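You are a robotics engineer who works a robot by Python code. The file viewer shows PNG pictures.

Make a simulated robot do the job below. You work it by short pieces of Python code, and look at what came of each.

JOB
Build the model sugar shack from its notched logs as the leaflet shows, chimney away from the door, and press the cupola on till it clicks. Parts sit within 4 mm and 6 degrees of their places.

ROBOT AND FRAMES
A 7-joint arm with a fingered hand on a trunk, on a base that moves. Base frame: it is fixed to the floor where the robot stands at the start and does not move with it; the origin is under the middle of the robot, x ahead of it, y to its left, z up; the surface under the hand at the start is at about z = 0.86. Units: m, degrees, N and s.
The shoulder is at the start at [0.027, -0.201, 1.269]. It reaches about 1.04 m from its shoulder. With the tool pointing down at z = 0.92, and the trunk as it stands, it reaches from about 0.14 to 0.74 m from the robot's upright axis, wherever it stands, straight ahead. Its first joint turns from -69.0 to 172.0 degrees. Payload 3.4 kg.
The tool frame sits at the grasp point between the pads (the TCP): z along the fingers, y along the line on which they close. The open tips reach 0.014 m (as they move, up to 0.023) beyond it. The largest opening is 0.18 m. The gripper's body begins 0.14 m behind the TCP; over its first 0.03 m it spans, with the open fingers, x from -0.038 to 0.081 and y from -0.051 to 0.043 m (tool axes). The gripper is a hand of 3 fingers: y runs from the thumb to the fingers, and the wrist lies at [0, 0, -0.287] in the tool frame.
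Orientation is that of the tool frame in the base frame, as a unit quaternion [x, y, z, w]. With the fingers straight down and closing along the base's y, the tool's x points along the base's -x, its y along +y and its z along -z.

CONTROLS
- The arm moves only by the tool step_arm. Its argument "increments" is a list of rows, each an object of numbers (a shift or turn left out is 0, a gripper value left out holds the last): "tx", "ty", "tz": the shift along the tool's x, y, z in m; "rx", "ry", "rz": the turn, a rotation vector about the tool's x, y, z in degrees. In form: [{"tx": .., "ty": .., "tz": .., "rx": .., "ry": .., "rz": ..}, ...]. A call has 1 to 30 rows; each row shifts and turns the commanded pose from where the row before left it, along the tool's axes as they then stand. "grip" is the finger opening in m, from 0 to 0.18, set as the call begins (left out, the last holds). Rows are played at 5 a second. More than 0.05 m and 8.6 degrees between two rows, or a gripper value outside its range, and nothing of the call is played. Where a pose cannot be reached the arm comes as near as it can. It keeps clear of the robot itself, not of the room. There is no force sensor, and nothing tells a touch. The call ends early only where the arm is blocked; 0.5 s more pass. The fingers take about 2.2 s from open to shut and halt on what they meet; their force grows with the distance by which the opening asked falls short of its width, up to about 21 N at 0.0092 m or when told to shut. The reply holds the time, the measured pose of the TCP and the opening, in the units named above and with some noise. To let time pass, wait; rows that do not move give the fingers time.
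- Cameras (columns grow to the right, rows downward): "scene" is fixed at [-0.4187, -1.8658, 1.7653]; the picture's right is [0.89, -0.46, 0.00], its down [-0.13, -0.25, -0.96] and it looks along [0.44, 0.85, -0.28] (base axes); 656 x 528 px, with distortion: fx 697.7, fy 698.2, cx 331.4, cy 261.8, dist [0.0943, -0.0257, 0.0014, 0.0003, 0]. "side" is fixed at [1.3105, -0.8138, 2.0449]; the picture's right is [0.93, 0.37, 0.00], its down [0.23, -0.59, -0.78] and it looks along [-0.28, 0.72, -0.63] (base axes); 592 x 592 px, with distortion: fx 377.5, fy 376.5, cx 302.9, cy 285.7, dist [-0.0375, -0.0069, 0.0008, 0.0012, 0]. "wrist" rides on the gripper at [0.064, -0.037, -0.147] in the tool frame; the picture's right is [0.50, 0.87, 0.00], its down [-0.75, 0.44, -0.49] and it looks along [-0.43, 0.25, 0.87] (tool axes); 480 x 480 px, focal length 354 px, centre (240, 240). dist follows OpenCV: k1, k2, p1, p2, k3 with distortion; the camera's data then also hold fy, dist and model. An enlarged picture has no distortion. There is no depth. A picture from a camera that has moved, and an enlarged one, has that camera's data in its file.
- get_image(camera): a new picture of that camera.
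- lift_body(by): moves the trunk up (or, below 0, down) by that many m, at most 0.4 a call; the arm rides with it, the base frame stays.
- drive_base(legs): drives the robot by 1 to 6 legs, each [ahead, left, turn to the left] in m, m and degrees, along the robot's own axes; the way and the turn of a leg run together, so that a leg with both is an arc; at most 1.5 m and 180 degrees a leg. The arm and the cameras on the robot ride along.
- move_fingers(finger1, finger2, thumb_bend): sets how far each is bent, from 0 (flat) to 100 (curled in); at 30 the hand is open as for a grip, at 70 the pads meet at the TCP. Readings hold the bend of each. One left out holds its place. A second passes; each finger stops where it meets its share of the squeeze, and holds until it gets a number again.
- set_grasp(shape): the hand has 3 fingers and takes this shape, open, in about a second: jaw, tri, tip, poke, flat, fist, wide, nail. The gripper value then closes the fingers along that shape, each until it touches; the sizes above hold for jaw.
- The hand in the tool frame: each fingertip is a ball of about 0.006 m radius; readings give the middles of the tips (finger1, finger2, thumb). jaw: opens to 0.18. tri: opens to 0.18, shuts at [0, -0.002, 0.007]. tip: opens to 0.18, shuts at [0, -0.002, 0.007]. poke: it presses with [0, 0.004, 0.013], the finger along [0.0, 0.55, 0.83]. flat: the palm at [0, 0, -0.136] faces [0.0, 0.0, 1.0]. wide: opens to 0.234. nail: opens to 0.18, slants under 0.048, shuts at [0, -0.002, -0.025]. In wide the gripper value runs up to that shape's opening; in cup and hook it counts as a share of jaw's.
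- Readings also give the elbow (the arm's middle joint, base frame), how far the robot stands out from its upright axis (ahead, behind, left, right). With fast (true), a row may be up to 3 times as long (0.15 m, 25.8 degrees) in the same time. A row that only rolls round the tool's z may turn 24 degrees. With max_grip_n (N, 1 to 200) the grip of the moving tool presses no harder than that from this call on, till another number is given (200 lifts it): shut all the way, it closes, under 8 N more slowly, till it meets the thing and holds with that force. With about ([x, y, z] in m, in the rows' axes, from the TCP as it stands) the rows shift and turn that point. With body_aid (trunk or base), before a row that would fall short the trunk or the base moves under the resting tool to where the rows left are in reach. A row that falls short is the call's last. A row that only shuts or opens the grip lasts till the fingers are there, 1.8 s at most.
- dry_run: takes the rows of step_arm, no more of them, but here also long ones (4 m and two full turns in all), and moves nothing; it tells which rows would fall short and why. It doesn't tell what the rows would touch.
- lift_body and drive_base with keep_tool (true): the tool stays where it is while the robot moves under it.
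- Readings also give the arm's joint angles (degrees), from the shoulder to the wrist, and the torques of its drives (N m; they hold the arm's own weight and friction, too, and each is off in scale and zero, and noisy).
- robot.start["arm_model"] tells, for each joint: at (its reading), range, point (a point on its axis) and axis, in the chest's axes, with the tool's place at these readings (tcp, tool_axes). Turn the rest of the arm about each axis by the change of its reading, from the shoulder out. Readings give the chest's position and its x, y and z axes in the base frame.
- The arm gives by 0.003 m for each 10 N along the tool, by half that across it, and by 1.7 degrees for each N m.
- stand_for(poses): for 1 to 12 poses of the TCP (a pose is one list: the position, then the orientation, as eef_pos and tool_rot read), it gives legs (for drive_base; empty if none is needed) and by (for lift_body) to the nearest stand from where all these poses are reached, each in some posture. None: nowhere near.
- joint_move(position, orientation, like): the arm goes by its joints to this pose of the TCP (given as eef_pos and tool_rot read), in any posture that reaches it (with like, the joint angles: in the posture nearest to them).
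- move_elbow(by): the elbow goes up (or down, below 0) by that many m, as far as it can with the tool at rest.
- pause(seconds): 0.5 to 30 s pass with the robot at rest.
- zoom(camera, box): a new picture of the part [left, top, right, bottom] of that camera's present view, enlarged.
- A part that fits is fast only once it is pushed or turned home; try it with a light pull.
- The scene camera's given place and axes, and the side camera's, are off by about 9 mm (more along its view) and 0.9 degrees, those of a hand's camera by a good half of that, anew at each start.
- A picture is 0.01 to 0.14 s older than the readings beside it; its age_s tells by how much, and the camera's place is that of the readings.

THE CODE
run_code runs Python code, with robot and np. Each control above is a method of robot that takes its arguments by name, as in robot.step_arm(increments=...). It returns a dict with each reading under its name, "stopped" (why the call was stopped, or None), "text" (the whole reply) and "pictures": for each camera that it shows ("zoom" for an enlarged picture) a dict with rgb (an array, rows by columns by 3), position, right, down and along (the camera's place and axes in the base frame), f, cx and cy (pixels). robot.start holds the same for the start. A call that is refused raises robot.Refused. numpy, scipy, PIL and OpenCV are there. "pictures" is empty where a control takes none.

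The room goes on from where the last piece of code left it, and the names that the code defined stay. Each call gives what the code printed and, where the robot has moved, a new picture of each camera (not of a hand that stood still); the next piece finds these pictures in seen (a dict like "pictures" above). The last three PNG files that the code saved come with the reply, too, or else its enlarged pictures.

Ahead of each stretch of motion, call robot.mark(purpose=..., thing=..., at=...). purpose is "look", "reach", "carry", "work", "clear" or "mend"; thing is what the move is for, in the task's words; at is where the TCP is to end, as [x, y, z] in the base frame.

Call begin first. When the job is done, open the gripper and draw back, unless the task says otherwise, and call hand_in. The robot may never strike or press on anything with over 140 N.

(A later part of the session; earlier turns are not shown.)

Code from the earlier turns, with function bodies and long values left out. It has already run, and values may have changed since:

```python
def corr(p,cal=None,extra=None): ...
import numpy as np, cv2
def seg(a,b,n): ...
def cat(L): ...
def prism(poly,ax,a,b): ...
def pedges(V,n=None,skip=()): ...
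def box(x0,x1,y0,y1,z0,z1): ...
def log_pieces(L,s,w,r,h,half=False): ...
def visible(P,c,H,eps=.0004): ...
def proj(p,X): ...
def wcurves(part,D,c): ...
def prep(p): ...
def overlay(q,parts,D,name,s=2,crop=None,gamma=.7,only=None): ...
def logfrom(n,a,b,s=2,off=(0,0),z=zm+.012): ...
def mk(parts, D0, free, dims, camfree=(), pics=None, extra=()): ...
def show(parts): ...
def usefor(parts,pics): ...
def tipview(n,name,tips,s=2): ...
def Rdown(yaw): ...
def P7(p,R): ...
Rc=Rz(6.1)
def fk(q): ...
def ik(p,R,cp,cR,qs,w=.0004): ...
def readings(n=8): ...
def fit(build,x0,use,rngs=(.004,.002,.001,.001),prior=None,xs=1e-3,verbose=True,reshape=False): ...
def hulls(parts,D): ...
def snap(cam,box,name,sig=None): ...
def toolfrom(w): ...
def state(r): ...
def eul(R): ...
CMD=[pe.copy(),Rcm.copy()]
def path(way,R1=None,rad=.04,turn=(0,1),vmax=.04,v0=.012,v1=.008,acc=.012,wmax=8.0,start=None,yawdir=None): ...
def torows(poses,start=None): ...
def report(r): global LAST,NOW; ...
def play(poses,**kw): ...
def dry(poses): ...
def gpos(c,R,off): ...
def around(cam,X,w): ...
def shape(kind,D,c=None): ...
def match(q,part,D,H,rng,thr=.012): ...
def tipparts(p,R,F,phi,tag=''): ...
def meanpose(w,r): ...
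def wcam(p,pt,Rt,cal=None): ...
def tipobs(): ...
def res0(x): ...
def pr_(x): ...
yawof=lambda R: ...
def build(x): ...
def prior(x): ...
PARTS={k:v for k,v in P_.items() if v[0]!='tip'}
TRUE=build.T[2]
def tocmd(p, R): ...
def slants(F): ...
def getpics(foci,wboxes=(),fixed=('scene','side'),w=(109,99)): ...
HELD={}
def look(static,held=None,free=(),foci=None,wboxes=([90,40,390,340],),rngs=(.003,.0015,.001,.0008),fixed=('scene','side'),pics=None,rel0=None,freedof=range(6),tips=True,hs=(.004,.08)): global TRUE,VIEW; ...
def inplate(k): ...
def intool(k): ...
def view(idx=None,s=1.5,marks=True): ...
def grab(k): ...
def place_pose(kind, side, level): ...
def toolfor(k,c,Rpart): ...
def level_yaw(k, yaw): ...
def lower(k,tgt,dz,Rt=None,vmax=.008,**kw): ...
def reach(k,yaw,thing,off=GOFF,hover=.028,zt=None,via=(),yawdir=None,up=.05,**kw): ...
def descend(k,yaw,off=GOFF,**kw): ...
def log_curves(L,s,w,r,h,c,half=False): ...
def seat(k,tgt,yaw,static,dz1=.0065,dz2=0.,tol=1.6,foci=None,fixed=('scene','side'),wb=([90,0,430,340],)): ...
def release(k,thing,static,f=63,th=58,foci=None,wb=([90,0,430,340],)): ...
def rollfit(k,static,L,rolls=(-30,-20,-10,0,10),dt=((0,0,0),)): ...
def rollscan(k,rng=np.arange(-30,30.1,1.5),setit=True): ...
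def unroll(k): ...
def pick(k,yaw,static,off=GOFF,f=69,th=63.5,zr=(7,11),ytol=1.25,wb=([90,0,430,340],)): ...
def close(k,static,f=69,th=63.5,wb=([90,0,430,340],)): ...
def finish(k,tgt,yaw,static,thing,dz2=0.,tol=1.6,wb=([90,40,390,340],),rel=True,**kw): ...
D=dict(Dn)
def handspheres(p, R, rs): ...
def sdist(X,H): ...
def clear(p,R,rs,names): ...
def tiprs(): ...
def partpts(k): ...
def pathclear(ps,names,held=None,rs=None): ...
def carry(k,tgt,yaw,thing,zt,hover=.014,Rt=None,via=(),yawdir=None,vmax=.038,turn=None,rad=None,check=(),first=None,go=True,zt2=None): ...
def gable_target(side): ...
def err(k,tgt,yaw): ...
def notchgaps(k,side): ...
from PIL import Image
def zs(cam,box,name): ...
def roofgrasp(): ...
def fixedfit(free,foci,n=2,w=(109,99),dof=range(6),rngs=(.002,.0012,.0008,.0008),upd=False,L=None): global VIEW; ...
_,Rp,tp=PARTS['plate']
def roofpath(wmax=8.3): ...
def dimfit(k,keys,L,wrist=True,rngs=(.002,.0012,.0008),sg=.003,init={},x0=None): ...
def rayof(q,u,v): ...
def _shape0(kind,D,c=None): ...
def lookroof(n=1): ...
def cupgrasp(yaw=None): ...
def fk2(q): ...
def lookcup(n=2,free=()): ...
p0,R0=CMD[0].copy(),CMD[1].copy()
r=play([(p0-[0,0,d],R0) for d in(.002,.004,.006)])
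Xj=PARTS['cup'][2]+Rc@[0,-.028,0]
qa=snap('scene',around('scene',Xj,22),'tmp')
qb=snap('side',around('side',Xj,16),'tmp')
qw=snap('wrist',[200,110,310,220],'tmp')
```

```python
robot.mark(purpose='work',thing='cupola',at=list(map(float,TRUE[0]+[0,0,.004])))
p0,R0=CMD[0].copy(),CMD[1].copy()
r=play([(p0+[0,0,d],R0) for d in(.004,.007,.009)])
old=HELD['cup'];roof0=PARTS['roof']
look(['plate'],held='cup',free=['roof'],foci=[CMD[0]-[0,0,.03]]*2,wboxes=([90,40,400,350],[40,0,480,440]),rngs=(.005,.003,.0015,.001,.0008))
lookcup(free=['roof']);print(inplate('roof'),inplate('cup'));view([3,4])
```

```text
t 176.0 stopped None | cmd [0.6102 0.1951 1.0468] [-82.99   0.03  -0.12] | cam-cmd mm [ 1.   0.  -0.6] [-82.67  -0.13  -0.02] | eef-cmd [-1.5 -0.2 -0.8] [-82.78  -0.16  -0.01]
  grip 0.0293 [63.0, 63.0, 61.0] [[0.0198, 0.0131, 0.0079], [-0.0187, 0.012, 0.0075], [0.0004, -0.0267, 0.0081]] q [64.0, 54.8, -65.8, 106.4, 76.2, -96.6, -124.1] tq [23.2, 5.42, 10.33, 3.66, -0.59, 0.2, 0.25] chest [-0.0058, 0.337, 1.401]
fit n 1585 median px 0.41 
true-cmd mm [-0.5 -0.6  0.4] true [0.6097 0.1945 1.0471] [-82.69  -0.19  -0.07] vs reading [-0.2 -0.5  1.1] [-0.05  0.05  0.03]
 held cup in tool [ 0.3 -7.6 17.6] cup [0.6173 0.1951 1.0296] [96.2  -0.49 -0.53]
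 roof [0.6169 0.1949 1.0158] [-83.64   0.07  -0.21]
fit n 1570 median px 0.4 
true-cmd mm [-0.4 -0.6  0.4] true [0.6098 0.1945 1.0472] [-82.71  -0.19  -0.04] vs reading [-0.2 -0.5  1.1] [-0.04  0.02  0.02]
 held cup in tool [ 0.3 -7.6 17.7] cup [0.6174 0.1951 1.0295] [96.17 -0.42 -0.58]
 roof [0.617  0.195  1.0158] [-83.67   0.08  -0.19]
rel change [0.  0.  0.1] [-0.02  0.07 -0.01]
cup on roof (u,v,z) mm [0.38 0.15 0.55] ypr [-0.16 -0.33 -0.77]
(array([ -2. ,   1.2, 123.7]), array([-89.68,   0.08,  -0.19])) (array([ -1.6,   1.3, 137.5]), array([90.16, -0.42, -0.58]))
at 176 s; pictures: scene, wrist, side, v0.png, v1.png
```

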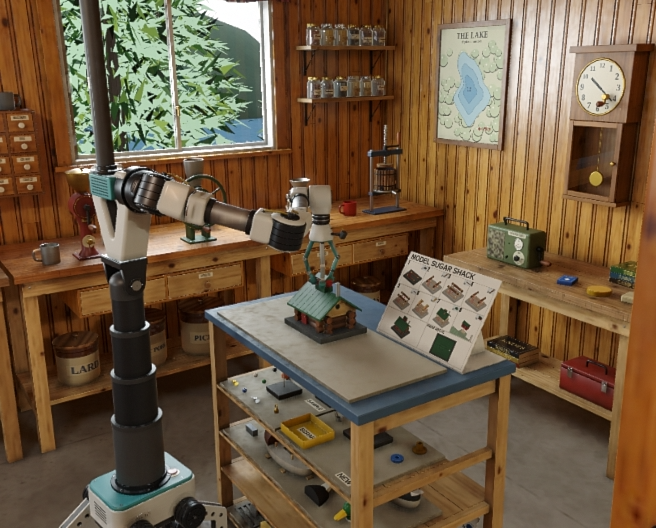

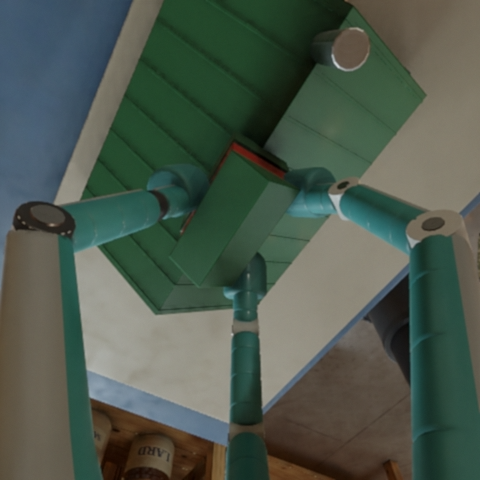

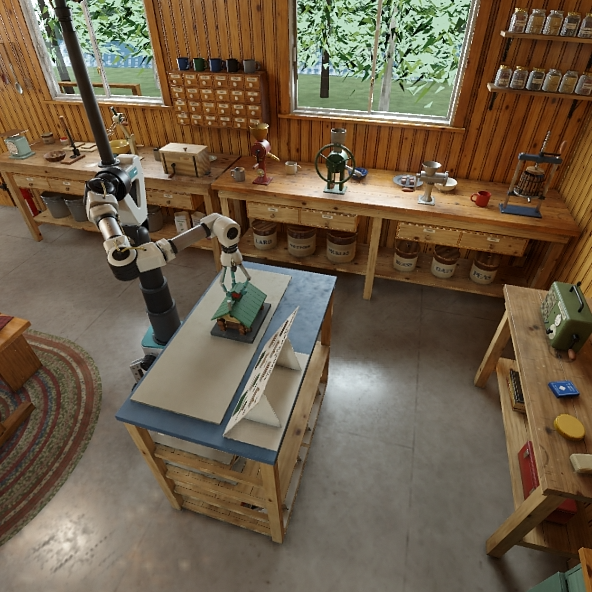

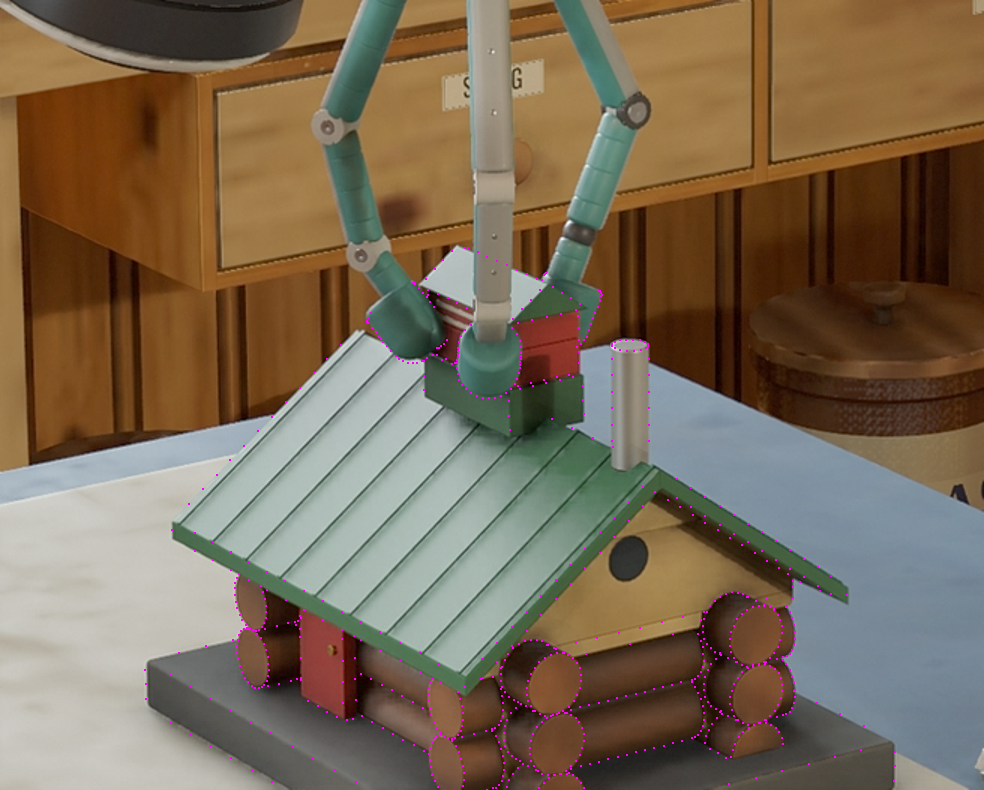

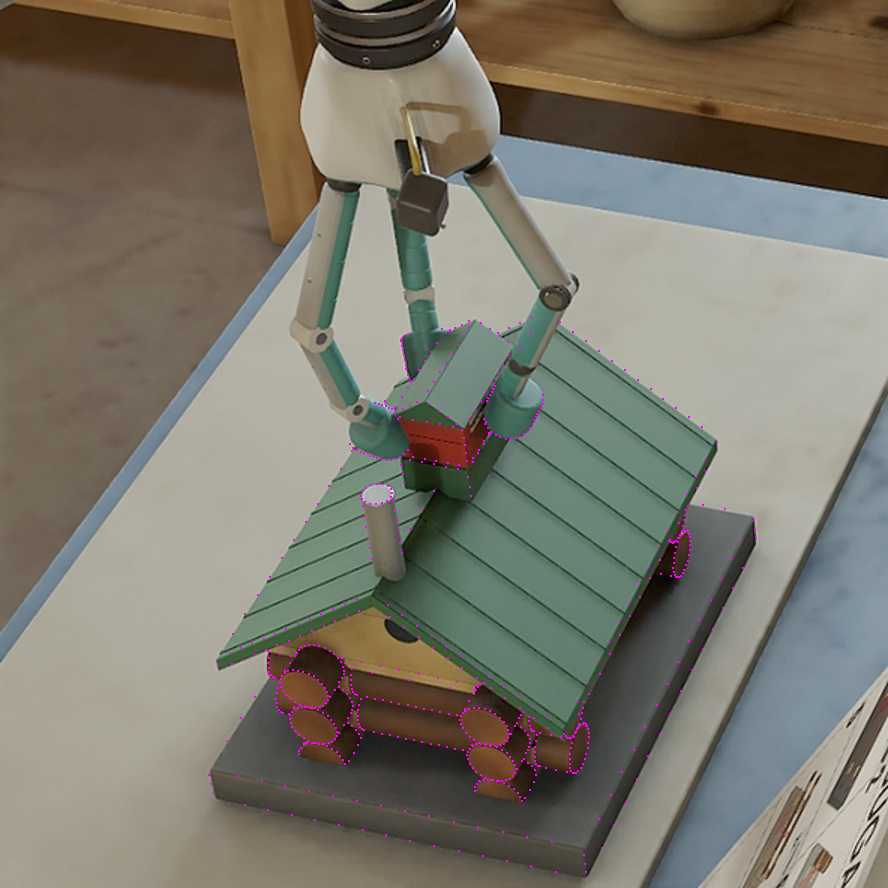

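```python
r=play([(CMD[0]+Rp@[.0005,-.0006,.002],CMD[1].copy())])
look(['plate'],held='cup',free=['roof'],foci=[CMD[0]-[0,0,.03]]*2,wboxes=([90,40,400,350],[40,0,480,440]),rngs=(.004,.003,.0015,.001,.0008))
lookcup(free=['roof']);print(inplate('roof'),inplate('cup'));view([3,4])
```

```text
t 176.6 stopped None | cmd [0.6107 0.1946 1.0488] [-82.99   0.03  -0.12] | cam-cmd mm [-0.9 -0.7  0.1] [-82.53  -0.1    0.02] | eef-cmd [-2.1 -0.6  0.9] [-82.78  -0.16  -0.01]
  grip 0.0293 [63.0, 63.0, 61.0] [[0.0198, 0.0131, 0.0079], [-0.0187, 0.012, 0.0075], [0.0004, -0.0267, 0.0081]] q [64.1, 54.9, -65.6, 106.7, 76.4, -96.8, -124.1] tq [23.19, 4.97, 10.03, 4.34, -0.61, 0.24, 0.23] chest [-0.0058, 0.337, 1.4011]
fit n 1592 median px 0.41 
true-cmd mm [-1.8 -0.9  0.7] true [0.609  0.1937 1.0494] [-82.64  -0.17  -0.09] vs reading [-0.3 -0.2  0.2] [-0.05  0.09  0.02]
 held cup in tool [ 0.2 -7.6 17.6] cup [0.6165 0.1944 1.0319] [96.23 -0.69  0.08]
 roof [0.6159 0.1942 1.018 ] [-83.49   0.18  -0.87]
fit n 1556 median px 0.39 
true-cmd mm [-1.7 -0.9  0.7] true [0.609  0.1937 1.0495] [-82.65  -0.17  -0.03] vs reading [-0.2 -0.2  0.2] [-0.04  0.03  0.01]
 held cup in tool [ 0.2 -7.5 17.6] cup [0.6165 0.1944 1.0319] [96.16 -0.73  0.09]
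 roof [0.6159 0.1942 1.018 ] [-83.5    0.19  -0.85]
rel change [-0.   0.   0.1] [ 0.08 -0.04 -0.06]
cup on roof (u,v,z) mm [0.42 0.2  0.68] ypr [-0.33 -0.55 -0.76]
(array([ -3.1,   0.6, 126. ]), array([-89.51,   0.19,  -0.85])) (array([ -2.4,   0.7, 139.8]), array([90.15, -0.73,  0.09]))
at 177 s; pictures: scene, wrist, side, v0.png, v1.png
```

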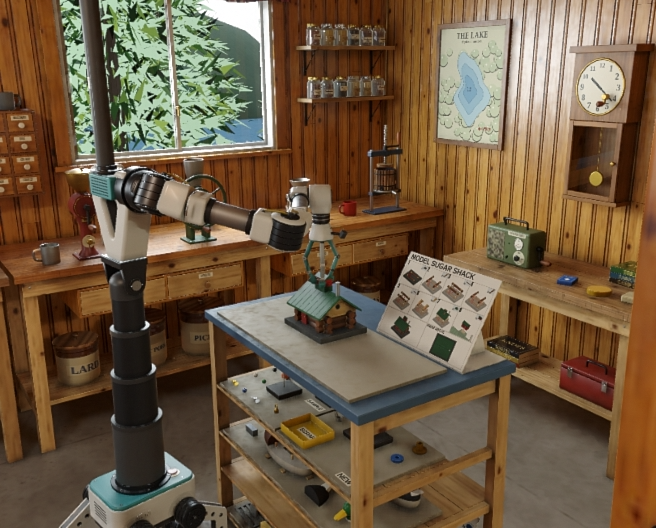

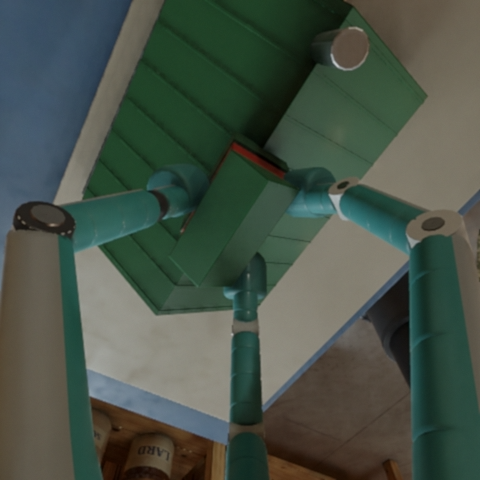

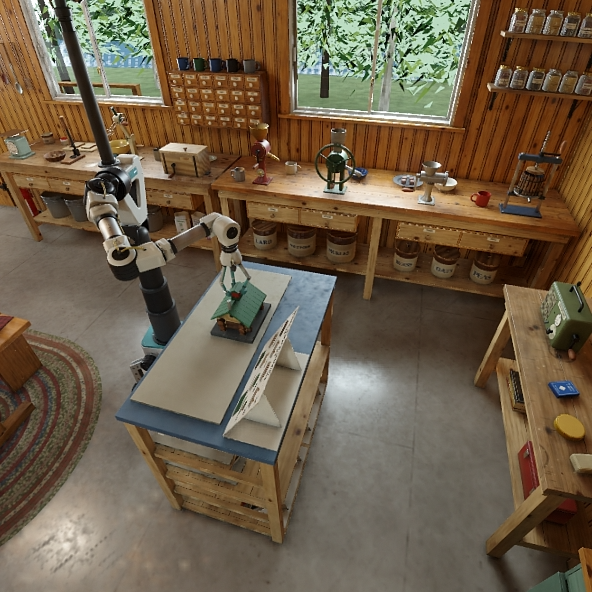

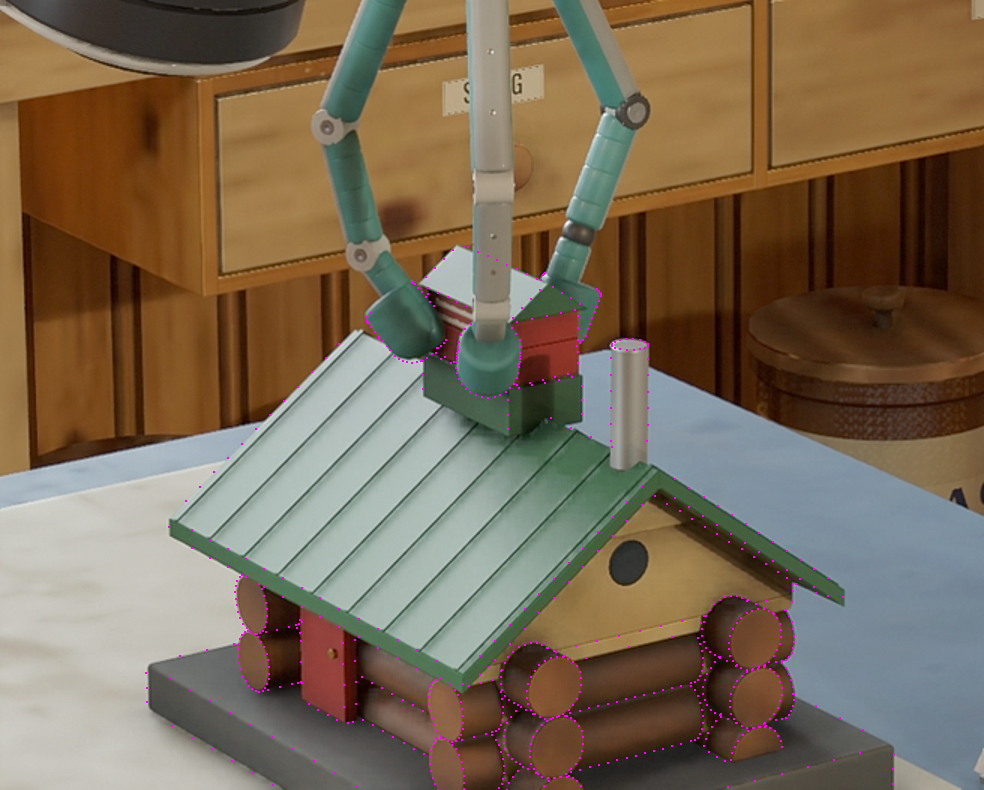

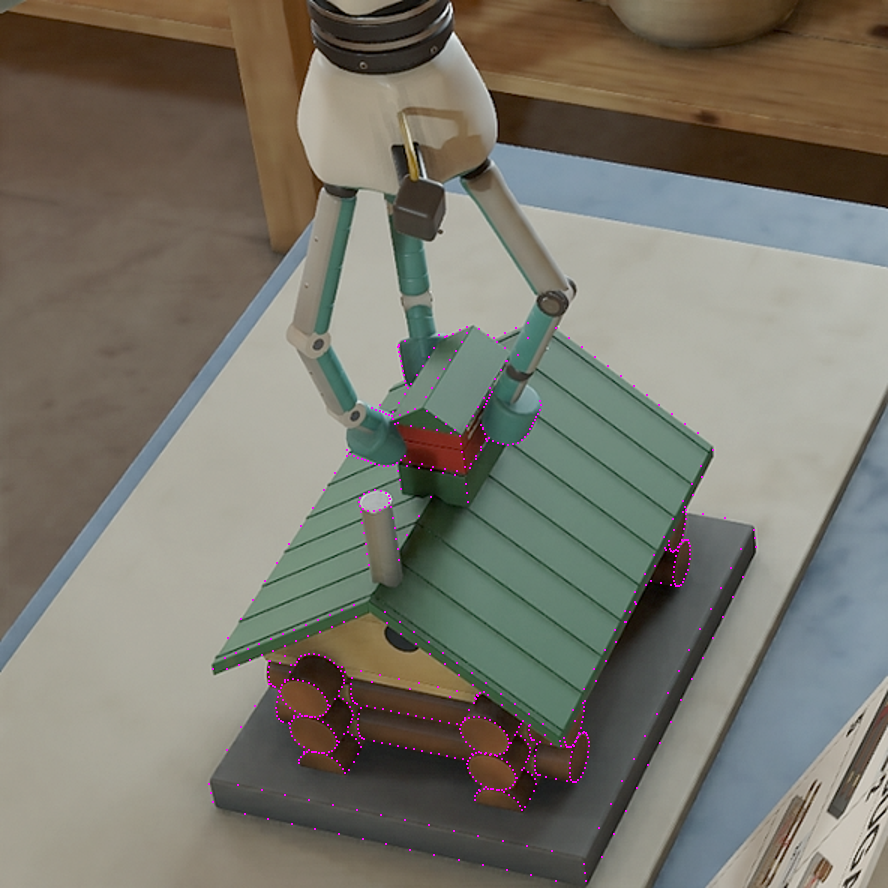

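```python
robot.mark(purpose='work',thing='cupola',at=list(map(float,TRUE[0]+[.0015,0,-.0035])))
p0,R0=CMD[0].copy(),CMD[1].copy()
r=play([(p0+Rp@[.0011,-.0002,-.0022],R0),(p0+Rp@[.0011,-.0002,-.0050],R0)])
look(['plate'],held='cup',free=['roof'],foci=[CMD[0]-[0,0,.03]]*2,wboxes=([90,40,400,350],[40,0,480,440]),rngs=(.004,.003,.0015,.001,.0008))
lookcup(free=['roof']);print(inplate('roof'),inplate('cup'));view([3])
```

```text
t 177.4 stopped None | cmd [0.6118 0.1945 1.0438] [-82.99   0.03  -0.12] | cam-cmd mm [-0.7 -0.5  0.6] [-82.59  -0.13   0.03] | eef-cmd [-1.8 -0.4  1.8] [-82.78  -0.16  -0.01]
  grip 0.0293 [63.0, 63.0, 61.0] [[0.0198, 0.0131, 0.0079], [-0.0187, 0.012, 0.0075], [0.0004, -0.0267, 0.0081]] q [63.9, 54.7, -65.8, 106.4, 76.0, -96.4, -124.1] tq [21.46, 6.29, 8.67, 4.2, -0.51, 0.36, 0.14] chest [-0.006, 0.3371, 1.4011]
fit n 1567 median px 0.39 
true-cmd mm [-1.6 -0.1  2.5] true [0.6103 0.1944 1.0463] [-82.67  -0.18  -0.05] vs reading [-0.3  0.3  1.3] [-0.04  0.05  0.01]
 held cup in tool [ 0.4 -7.7 17.6] cup [0.618  0.1949 1.0287] [96.26 -0.22 -0.87]
 roof [0.6176 0.1948 1.015 ] [-83.72   0.03  -0.02]
fit n 1572 median px 0.4 
true-cmd mm [-1.6 -0.1  2.4] true [0.6103 0.1943 1.0462] [-82.67  -0.18  -0.04] vs reading [-0.3  0.3  1.3] [-0.03  0.05  0.01]
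 held cup in tool [ 0.3 -7.7 17.5] cup [0.618  0.1949 1.0288] [96.24 -0.31 -0.81]
 roof [0.6176 0.1948 1.015 ] [-83.73   0.02  -0.04]
rel change [-0.1  0.  -0.1] [ 0.06 -0.08 -0.03]
cup on roof (u,v,z) mm [0.3  0.06 0.56] ypr [-0.03 -0.28 -0.85]
(array([ -1.3,   1. , 123. ]), array([-89.74,   0.02,  -0.04])) (array([ -1. ,   1.1, 136.7]), array([90.23, -0.31, -0.81]))
at 177 s; pictures: scene, wrist, side, v0.png
```

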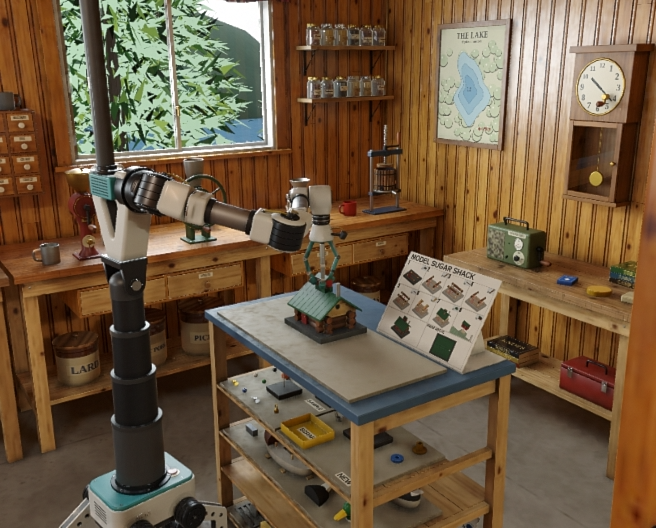

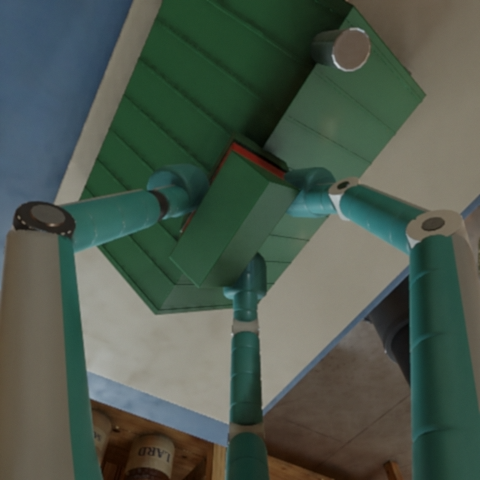

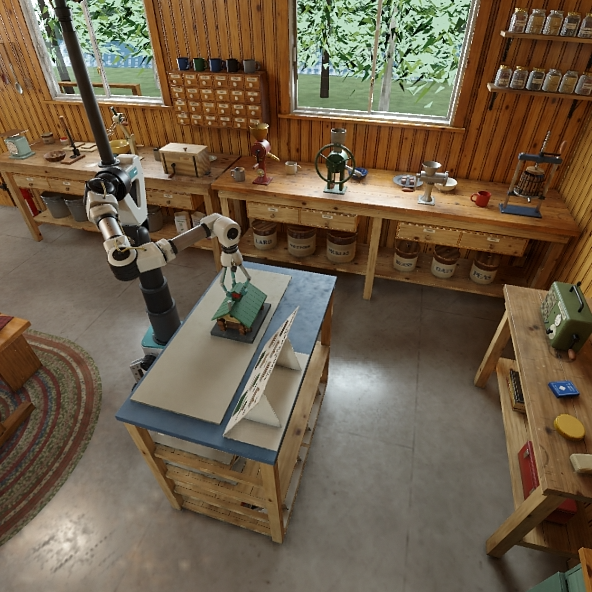

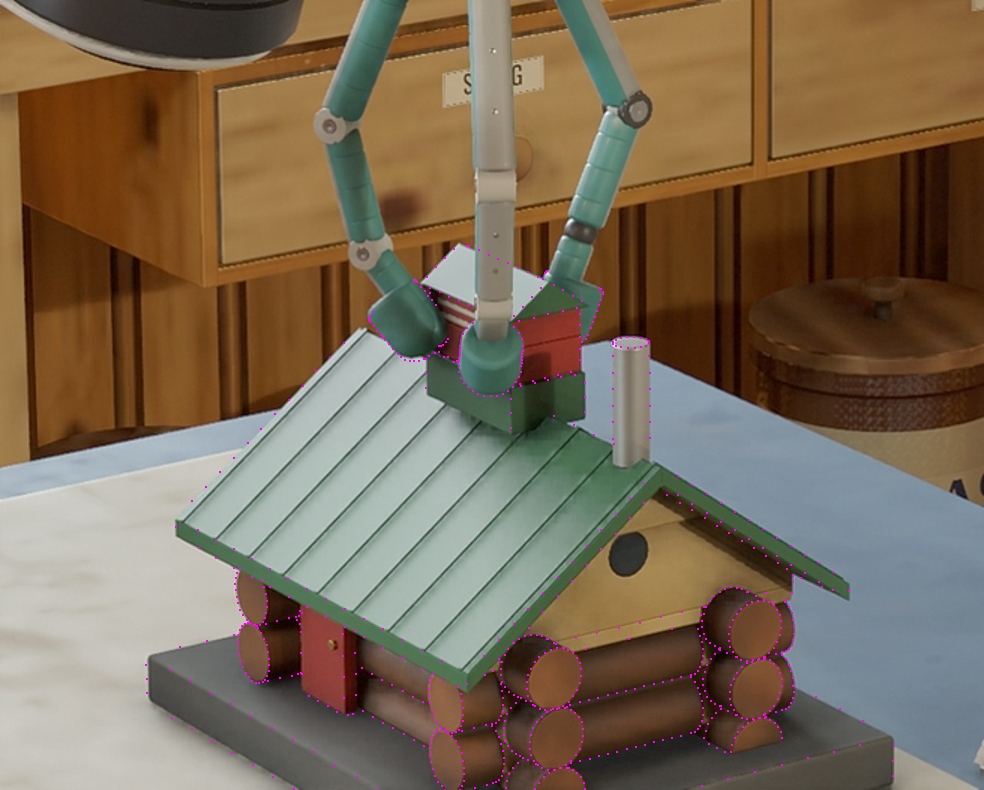

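```python
END=np.array([.53,.17,1.18])
robot.mark(purpose='clear',thing='cupola',at=list(map(float,END)))
r=robot.move_fingers(finger1=54,finger2=54,thumb_bend=54);report(r)
HELD.pop('cup');look(['plate'],free=['roof','cup'],foci=[CMD[0]-[0,0,.03]]*2,wboxes=([90,40,400,350],),rngs=(.002,.0012,.0008,.0008));print(inplate('roof'),inplate('cup'),intool('cup'))
ps=path([np.r_[CMD[0][:2],1.13],END],CMD[1],rad=.04,v0=.008,v1=.008)
pathclear(ps,['roof','cup']);pathclear(ps,['roof','cup'],rs=np.array([.066]*3));dry(ps);view([2,3])
```

```text
t 178.3 stopped None | cmd [0.6118 0.1945 1.0438] [-82.99   0.03  -0.12] | cam-cmd mm [-0.1 -1.   1. ] [-82.58  -0.1   -0.05] | eef-cmd [-2.2 -0.4  1.3] [-82.78  -0.16  -0.01]
  grip 0.0595 [54.0, 54.0, 54.0] [[0.0366, 0.022, 0.0068], [-0.0374, 0.0217, 0.0067], [-0.0003, -0.0437, 0.0069]] q [63.8, 54.7, -65.8, 106.3, 76.1, -96.5, -124.2] tq [21.7, 4.67, 9.11, 3.49, -0.74, 0.28, 0.1] chest [-0.0061, 0.3372, 1.4011]
fit n 1581 median px 0.36 
true-cmd mm [-2.4 -0.7  0.9] true [0.6094 0.1938 1.0447] [-82.64  -0.12  -0.05] vs reading [-1.2  0.  -0.3] [0.01 0.02 0.05]
 roof [0.6173 0.1947 1.0146] [-83.69  -0.17   0.06]
 cup [0.6177 0.1943 1.0286] [96.81 -0.18 -1.14]
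(array([ -1.6,   0.9, 122.5]), array([-89.7 ,  -0.17,   0.06])) (array([ -1.3,   0.5, 136.6]), array([90.8 , -0.18, -1.14])) [ 0.5 -8.3 16. ]
clearance mm (links, cups, held): {'roof': [10.2, 6.7], 'cup': [-0.0, -0.2]}
clearance mm (links, cups, held): {'roof': [20.7, 20.8], 'cup': [7.8, 9.4]}
7 rows; dry: every row is in reach
fingertips at the last pose, as now bent (base frame): [[0.511, 0.13, 1.174], [0.502, 0.203, 1.174], [0.571, 0.174, 1.174]]
at 178 s; pictures: scene, wrist, side, v0.png, v1.png
```

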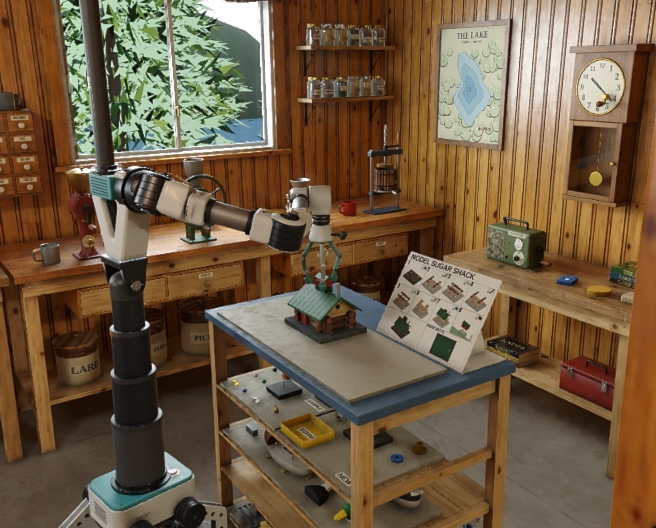

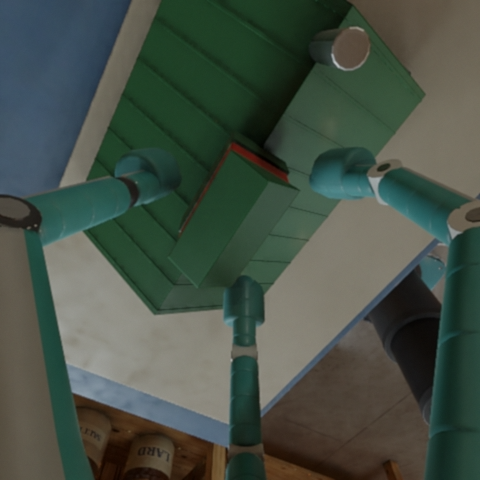

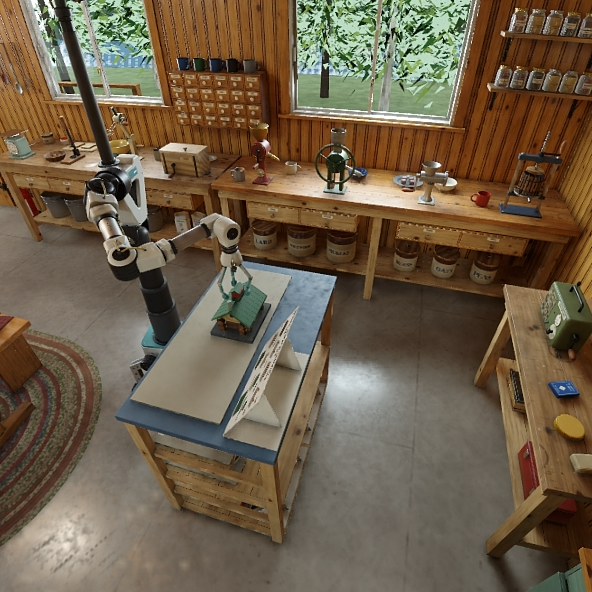

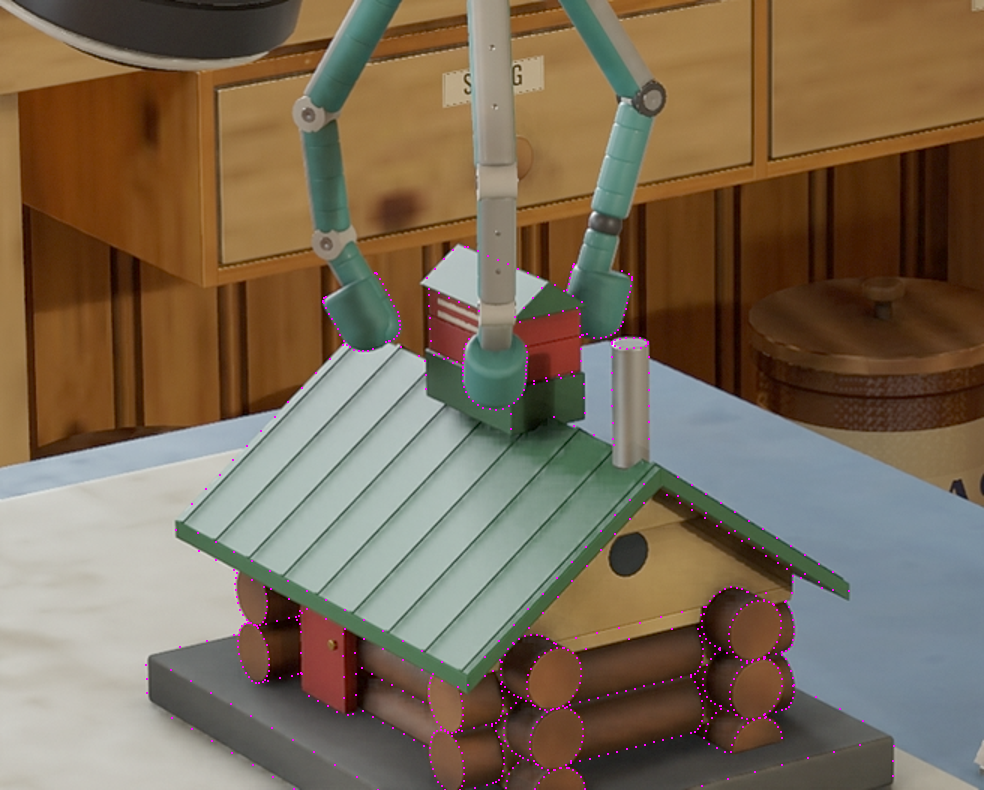

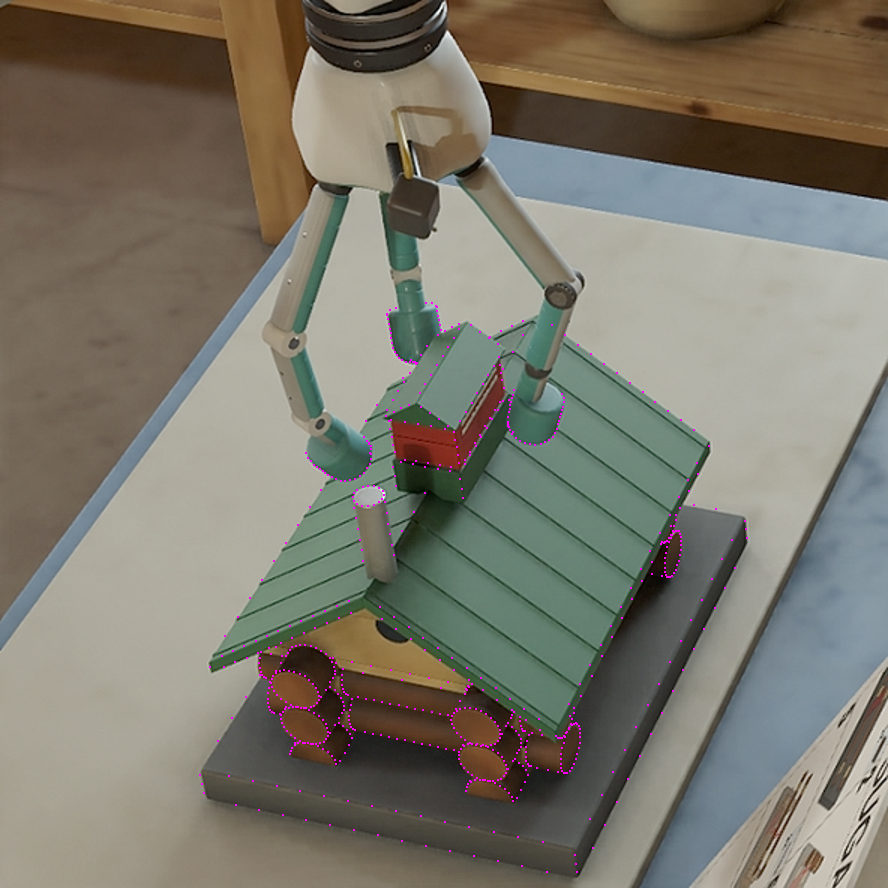

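```python
from scipy.spatial import cKDTree
_,Rk,tk=PARTS['cup'];V=shape('cupola',D)[1]
W=np.random.default_rng(0).dirichlet(np.ones(len(V))*.15,40000)@V;tree=cKDTree(W@Rk.T+tk)
m=9
for dz in np.arange(0,.06,.002):
    X,r_,cu,fi=handspheres(TRUE[0]+[0,0,dz],TRUE[1],tiprs());m=min(m,(tree.query(X)[0]-r_).min())
print('least gap mm',m*1000)
assert m>.003
r=play(ps,grip=0.11)
ALL=['plate','S1','S2','L3','L4','S3','S4','L1','L2','GA','GB','roof','cup']
P_=fixedfit(ALL,[np.array([.618,.193,.965])],n=2,dof=(0,1,2,5),rngs=(.002,.0012,.0008));show({'plate':P_['plate']});view([0,2])
```

```text
least gap mm 6.14511946221578
t 180.4 stopped None | cmd [0.53 0.17 1.18] [-82.99   0.03  -0.12] | cam-cmd mm [ 0.3 -1.4  0.6] [-82.59  -0.07  -0.02] | eef-cmd [-1.6 -1.1 -0.8] [-82.78  -0.16  -0.01]
  grip 0.1102 [46.0, 46.0, 45.0] [[0.0527, 0.0308, 0.0066], [-0.0524, 0.0303, 0.0071], [-0.0004, -0.0616, 0.0062]] q [72.2, 64.3, -57.6, 123.5, 92.2, -108.0, -114.5] tq [18.56, 3.71, 9.17, 1.69, -0.5, 0.28, 0.22] chest [-0.0087, 0.3368, 1.4015]
fit n 2979 median px 0.38 
plate [0. 0. 0.] [0. 0. 0.] 
S1 [-0.3 70.2 11.8] [-0.24  0.    0.  ] 
S2 [ -0.5 -70.4  12.2] [-0.  0.  0.] 
L3 [-46.4  -1.2  24.5] [90.38  0.    0.  ] 
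L4 [44.1 -1.1 23.8] [90.32  0.    0.  ] 
S3 [ -1.1 -71.1  36.2] [-0.12  0.    0.  ] 
S4 [-1.  69.3 36.3] [-0.13  0.    0.  ] 
L1 [-46.9  -1.1  48.1] [90.14  0.    0.  ] 
L2 [42.6 -0.9 48. ] [90.67  0.    0.  ] 
GA [-2.3 68.5 48.4] [-179.89   -0.23    0.87] ('apex', array([ -2. ,  69.5, 114.7]))
GB [ -1.3 -70.8  48.5] [-179.64   -0.18    0.89] ('apex', array([ -1.1, -69.7, 114.8]))
roof [ -1.7   1.1 122.3] [-89.57  -0.17   0.06] 
cup [ -1.5   1.2 136.2] [91.28 -0.17 -1.14] 
plate [0.6191 0.194  0.8921] [5.88 0.   0.  ]
at 180 s; pictures: scene, wrist, side, v0.png, v1.png
```

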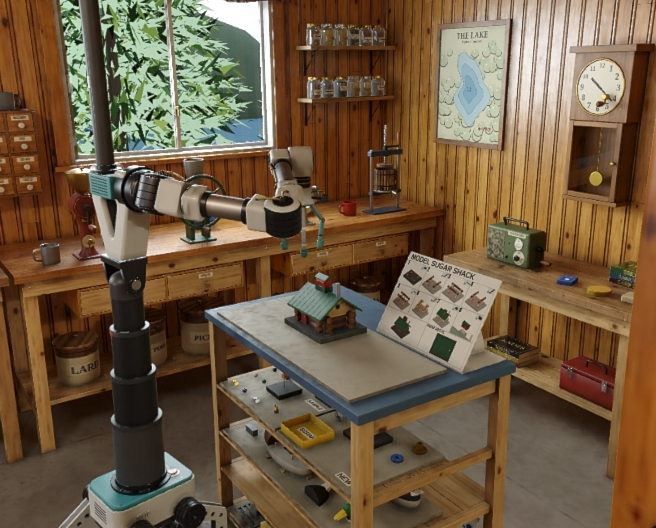

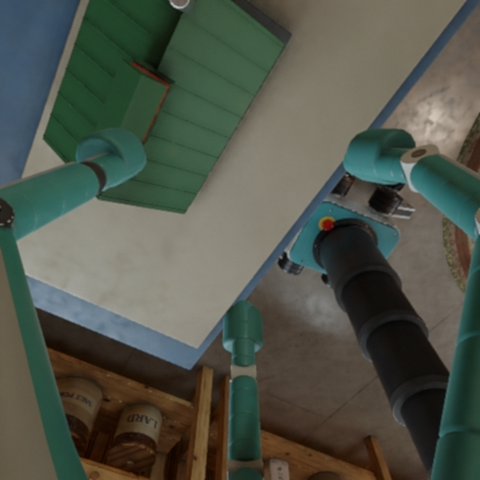

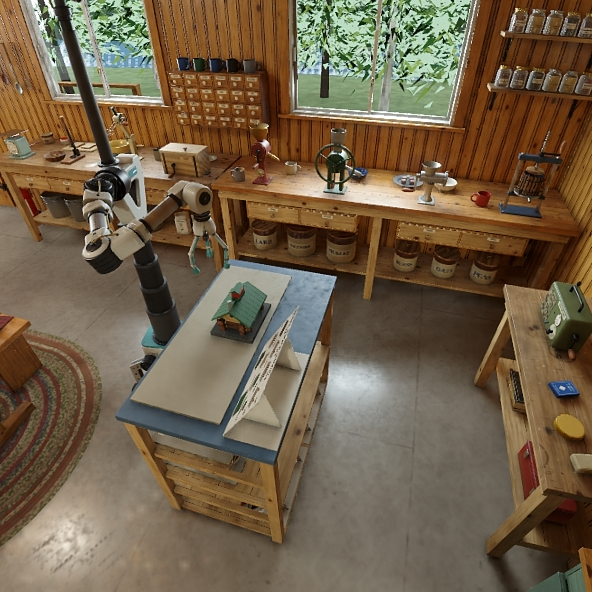

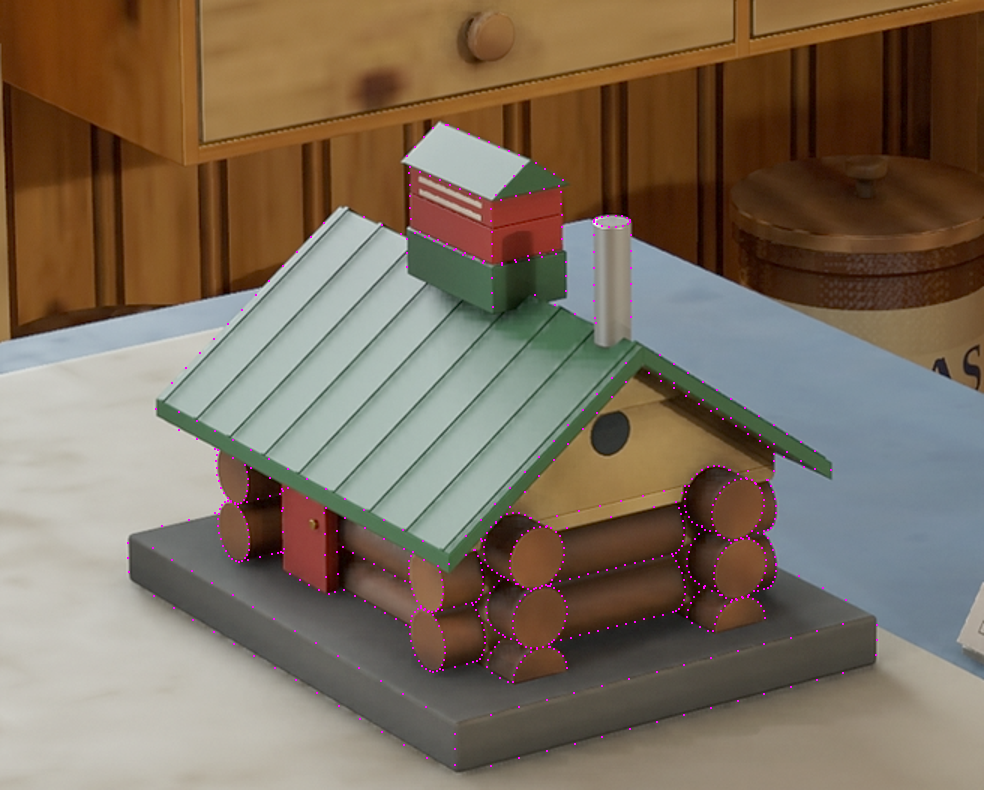

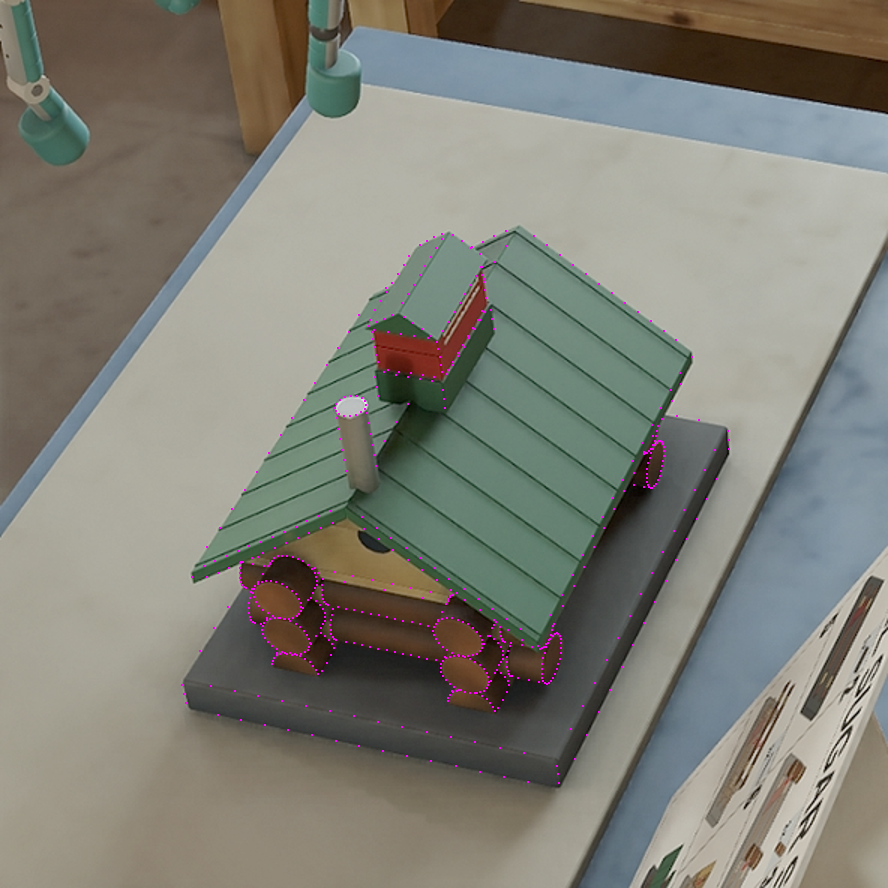

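```python
zs('scene',[394,292,424,322],'z1')
a=robot.get_image(camera='scene')['pictures']['scene']['rgb'];b0=robot.start['pictures']['scene']['rgb']
Image.fromarray(np.hstack([b0[230:528,180:540],a[230:528,180:540]])).resize((1440,596),Image.BICUBIC).save('z2.png')
a=robot.get_image(camera='side')['pictures']['side']['rgb'];b0=robot.start['pictures']['side']['rgb']
Image.fromarray(np.hstack([b0[230:550,90:360],a[230:550,90:360]])).resize((1350,800),Image.BICUBIC).save('z3.png')
```

```text
at 180 s; pictures: z1.png, z2.png, z3.png
```

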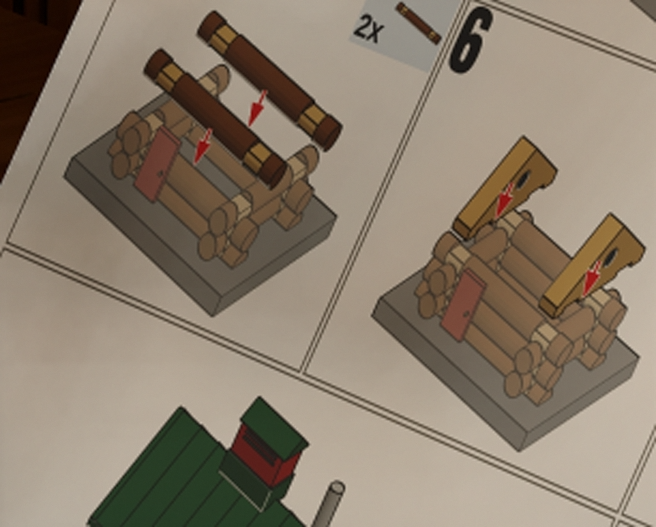

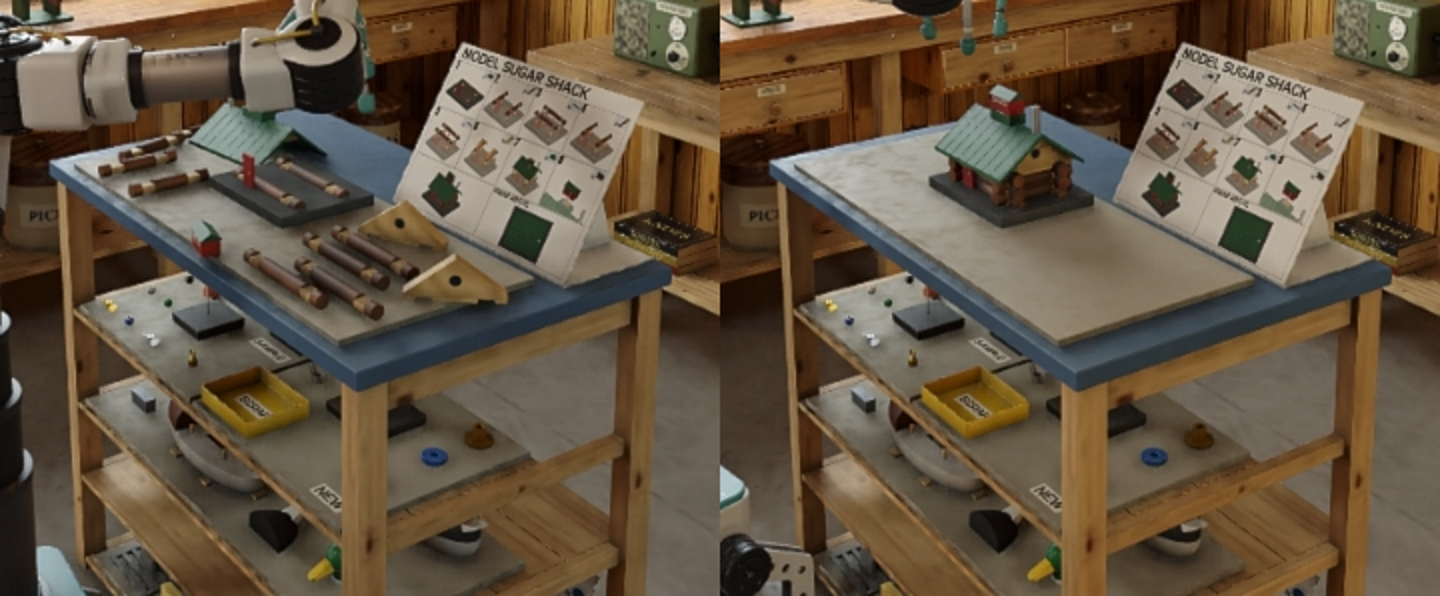

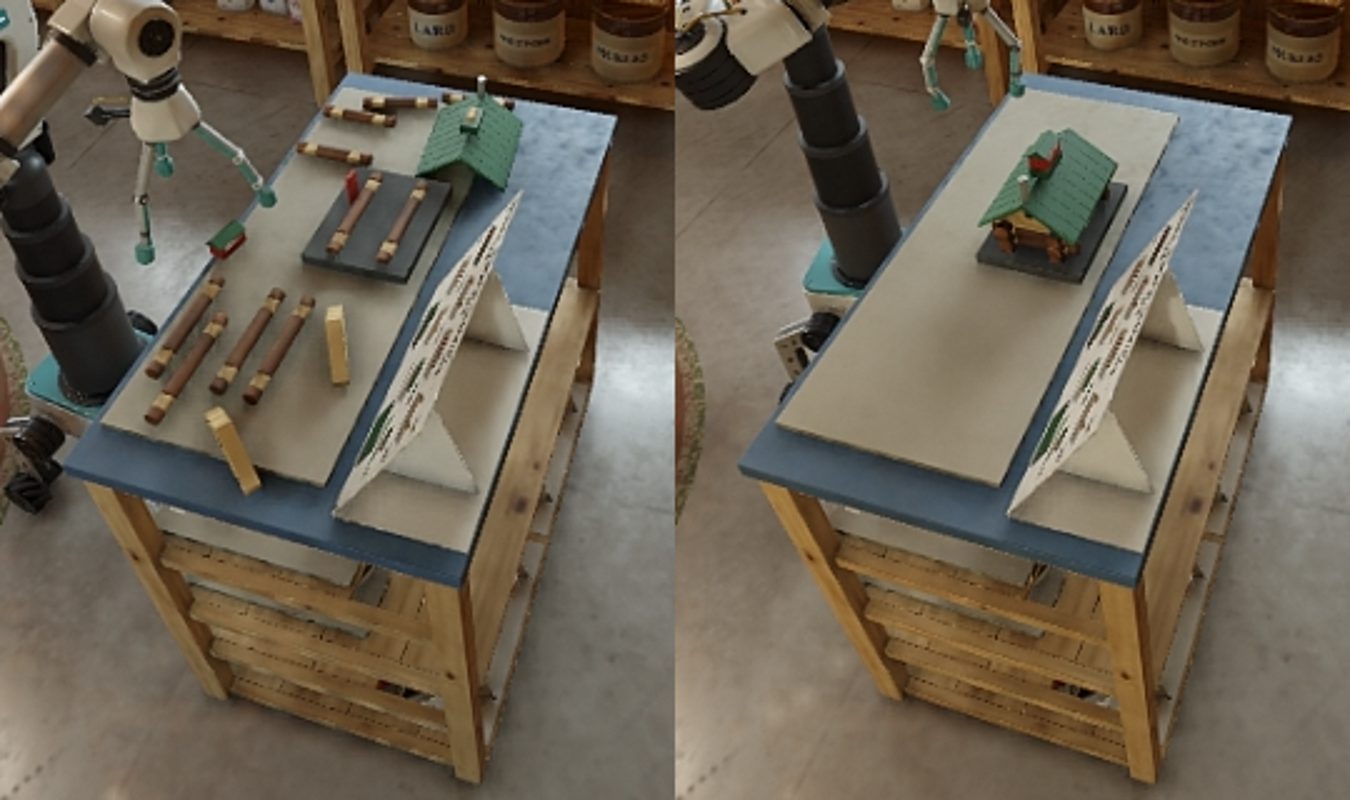

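Request:
hand_in()

```text
Handed in.
```

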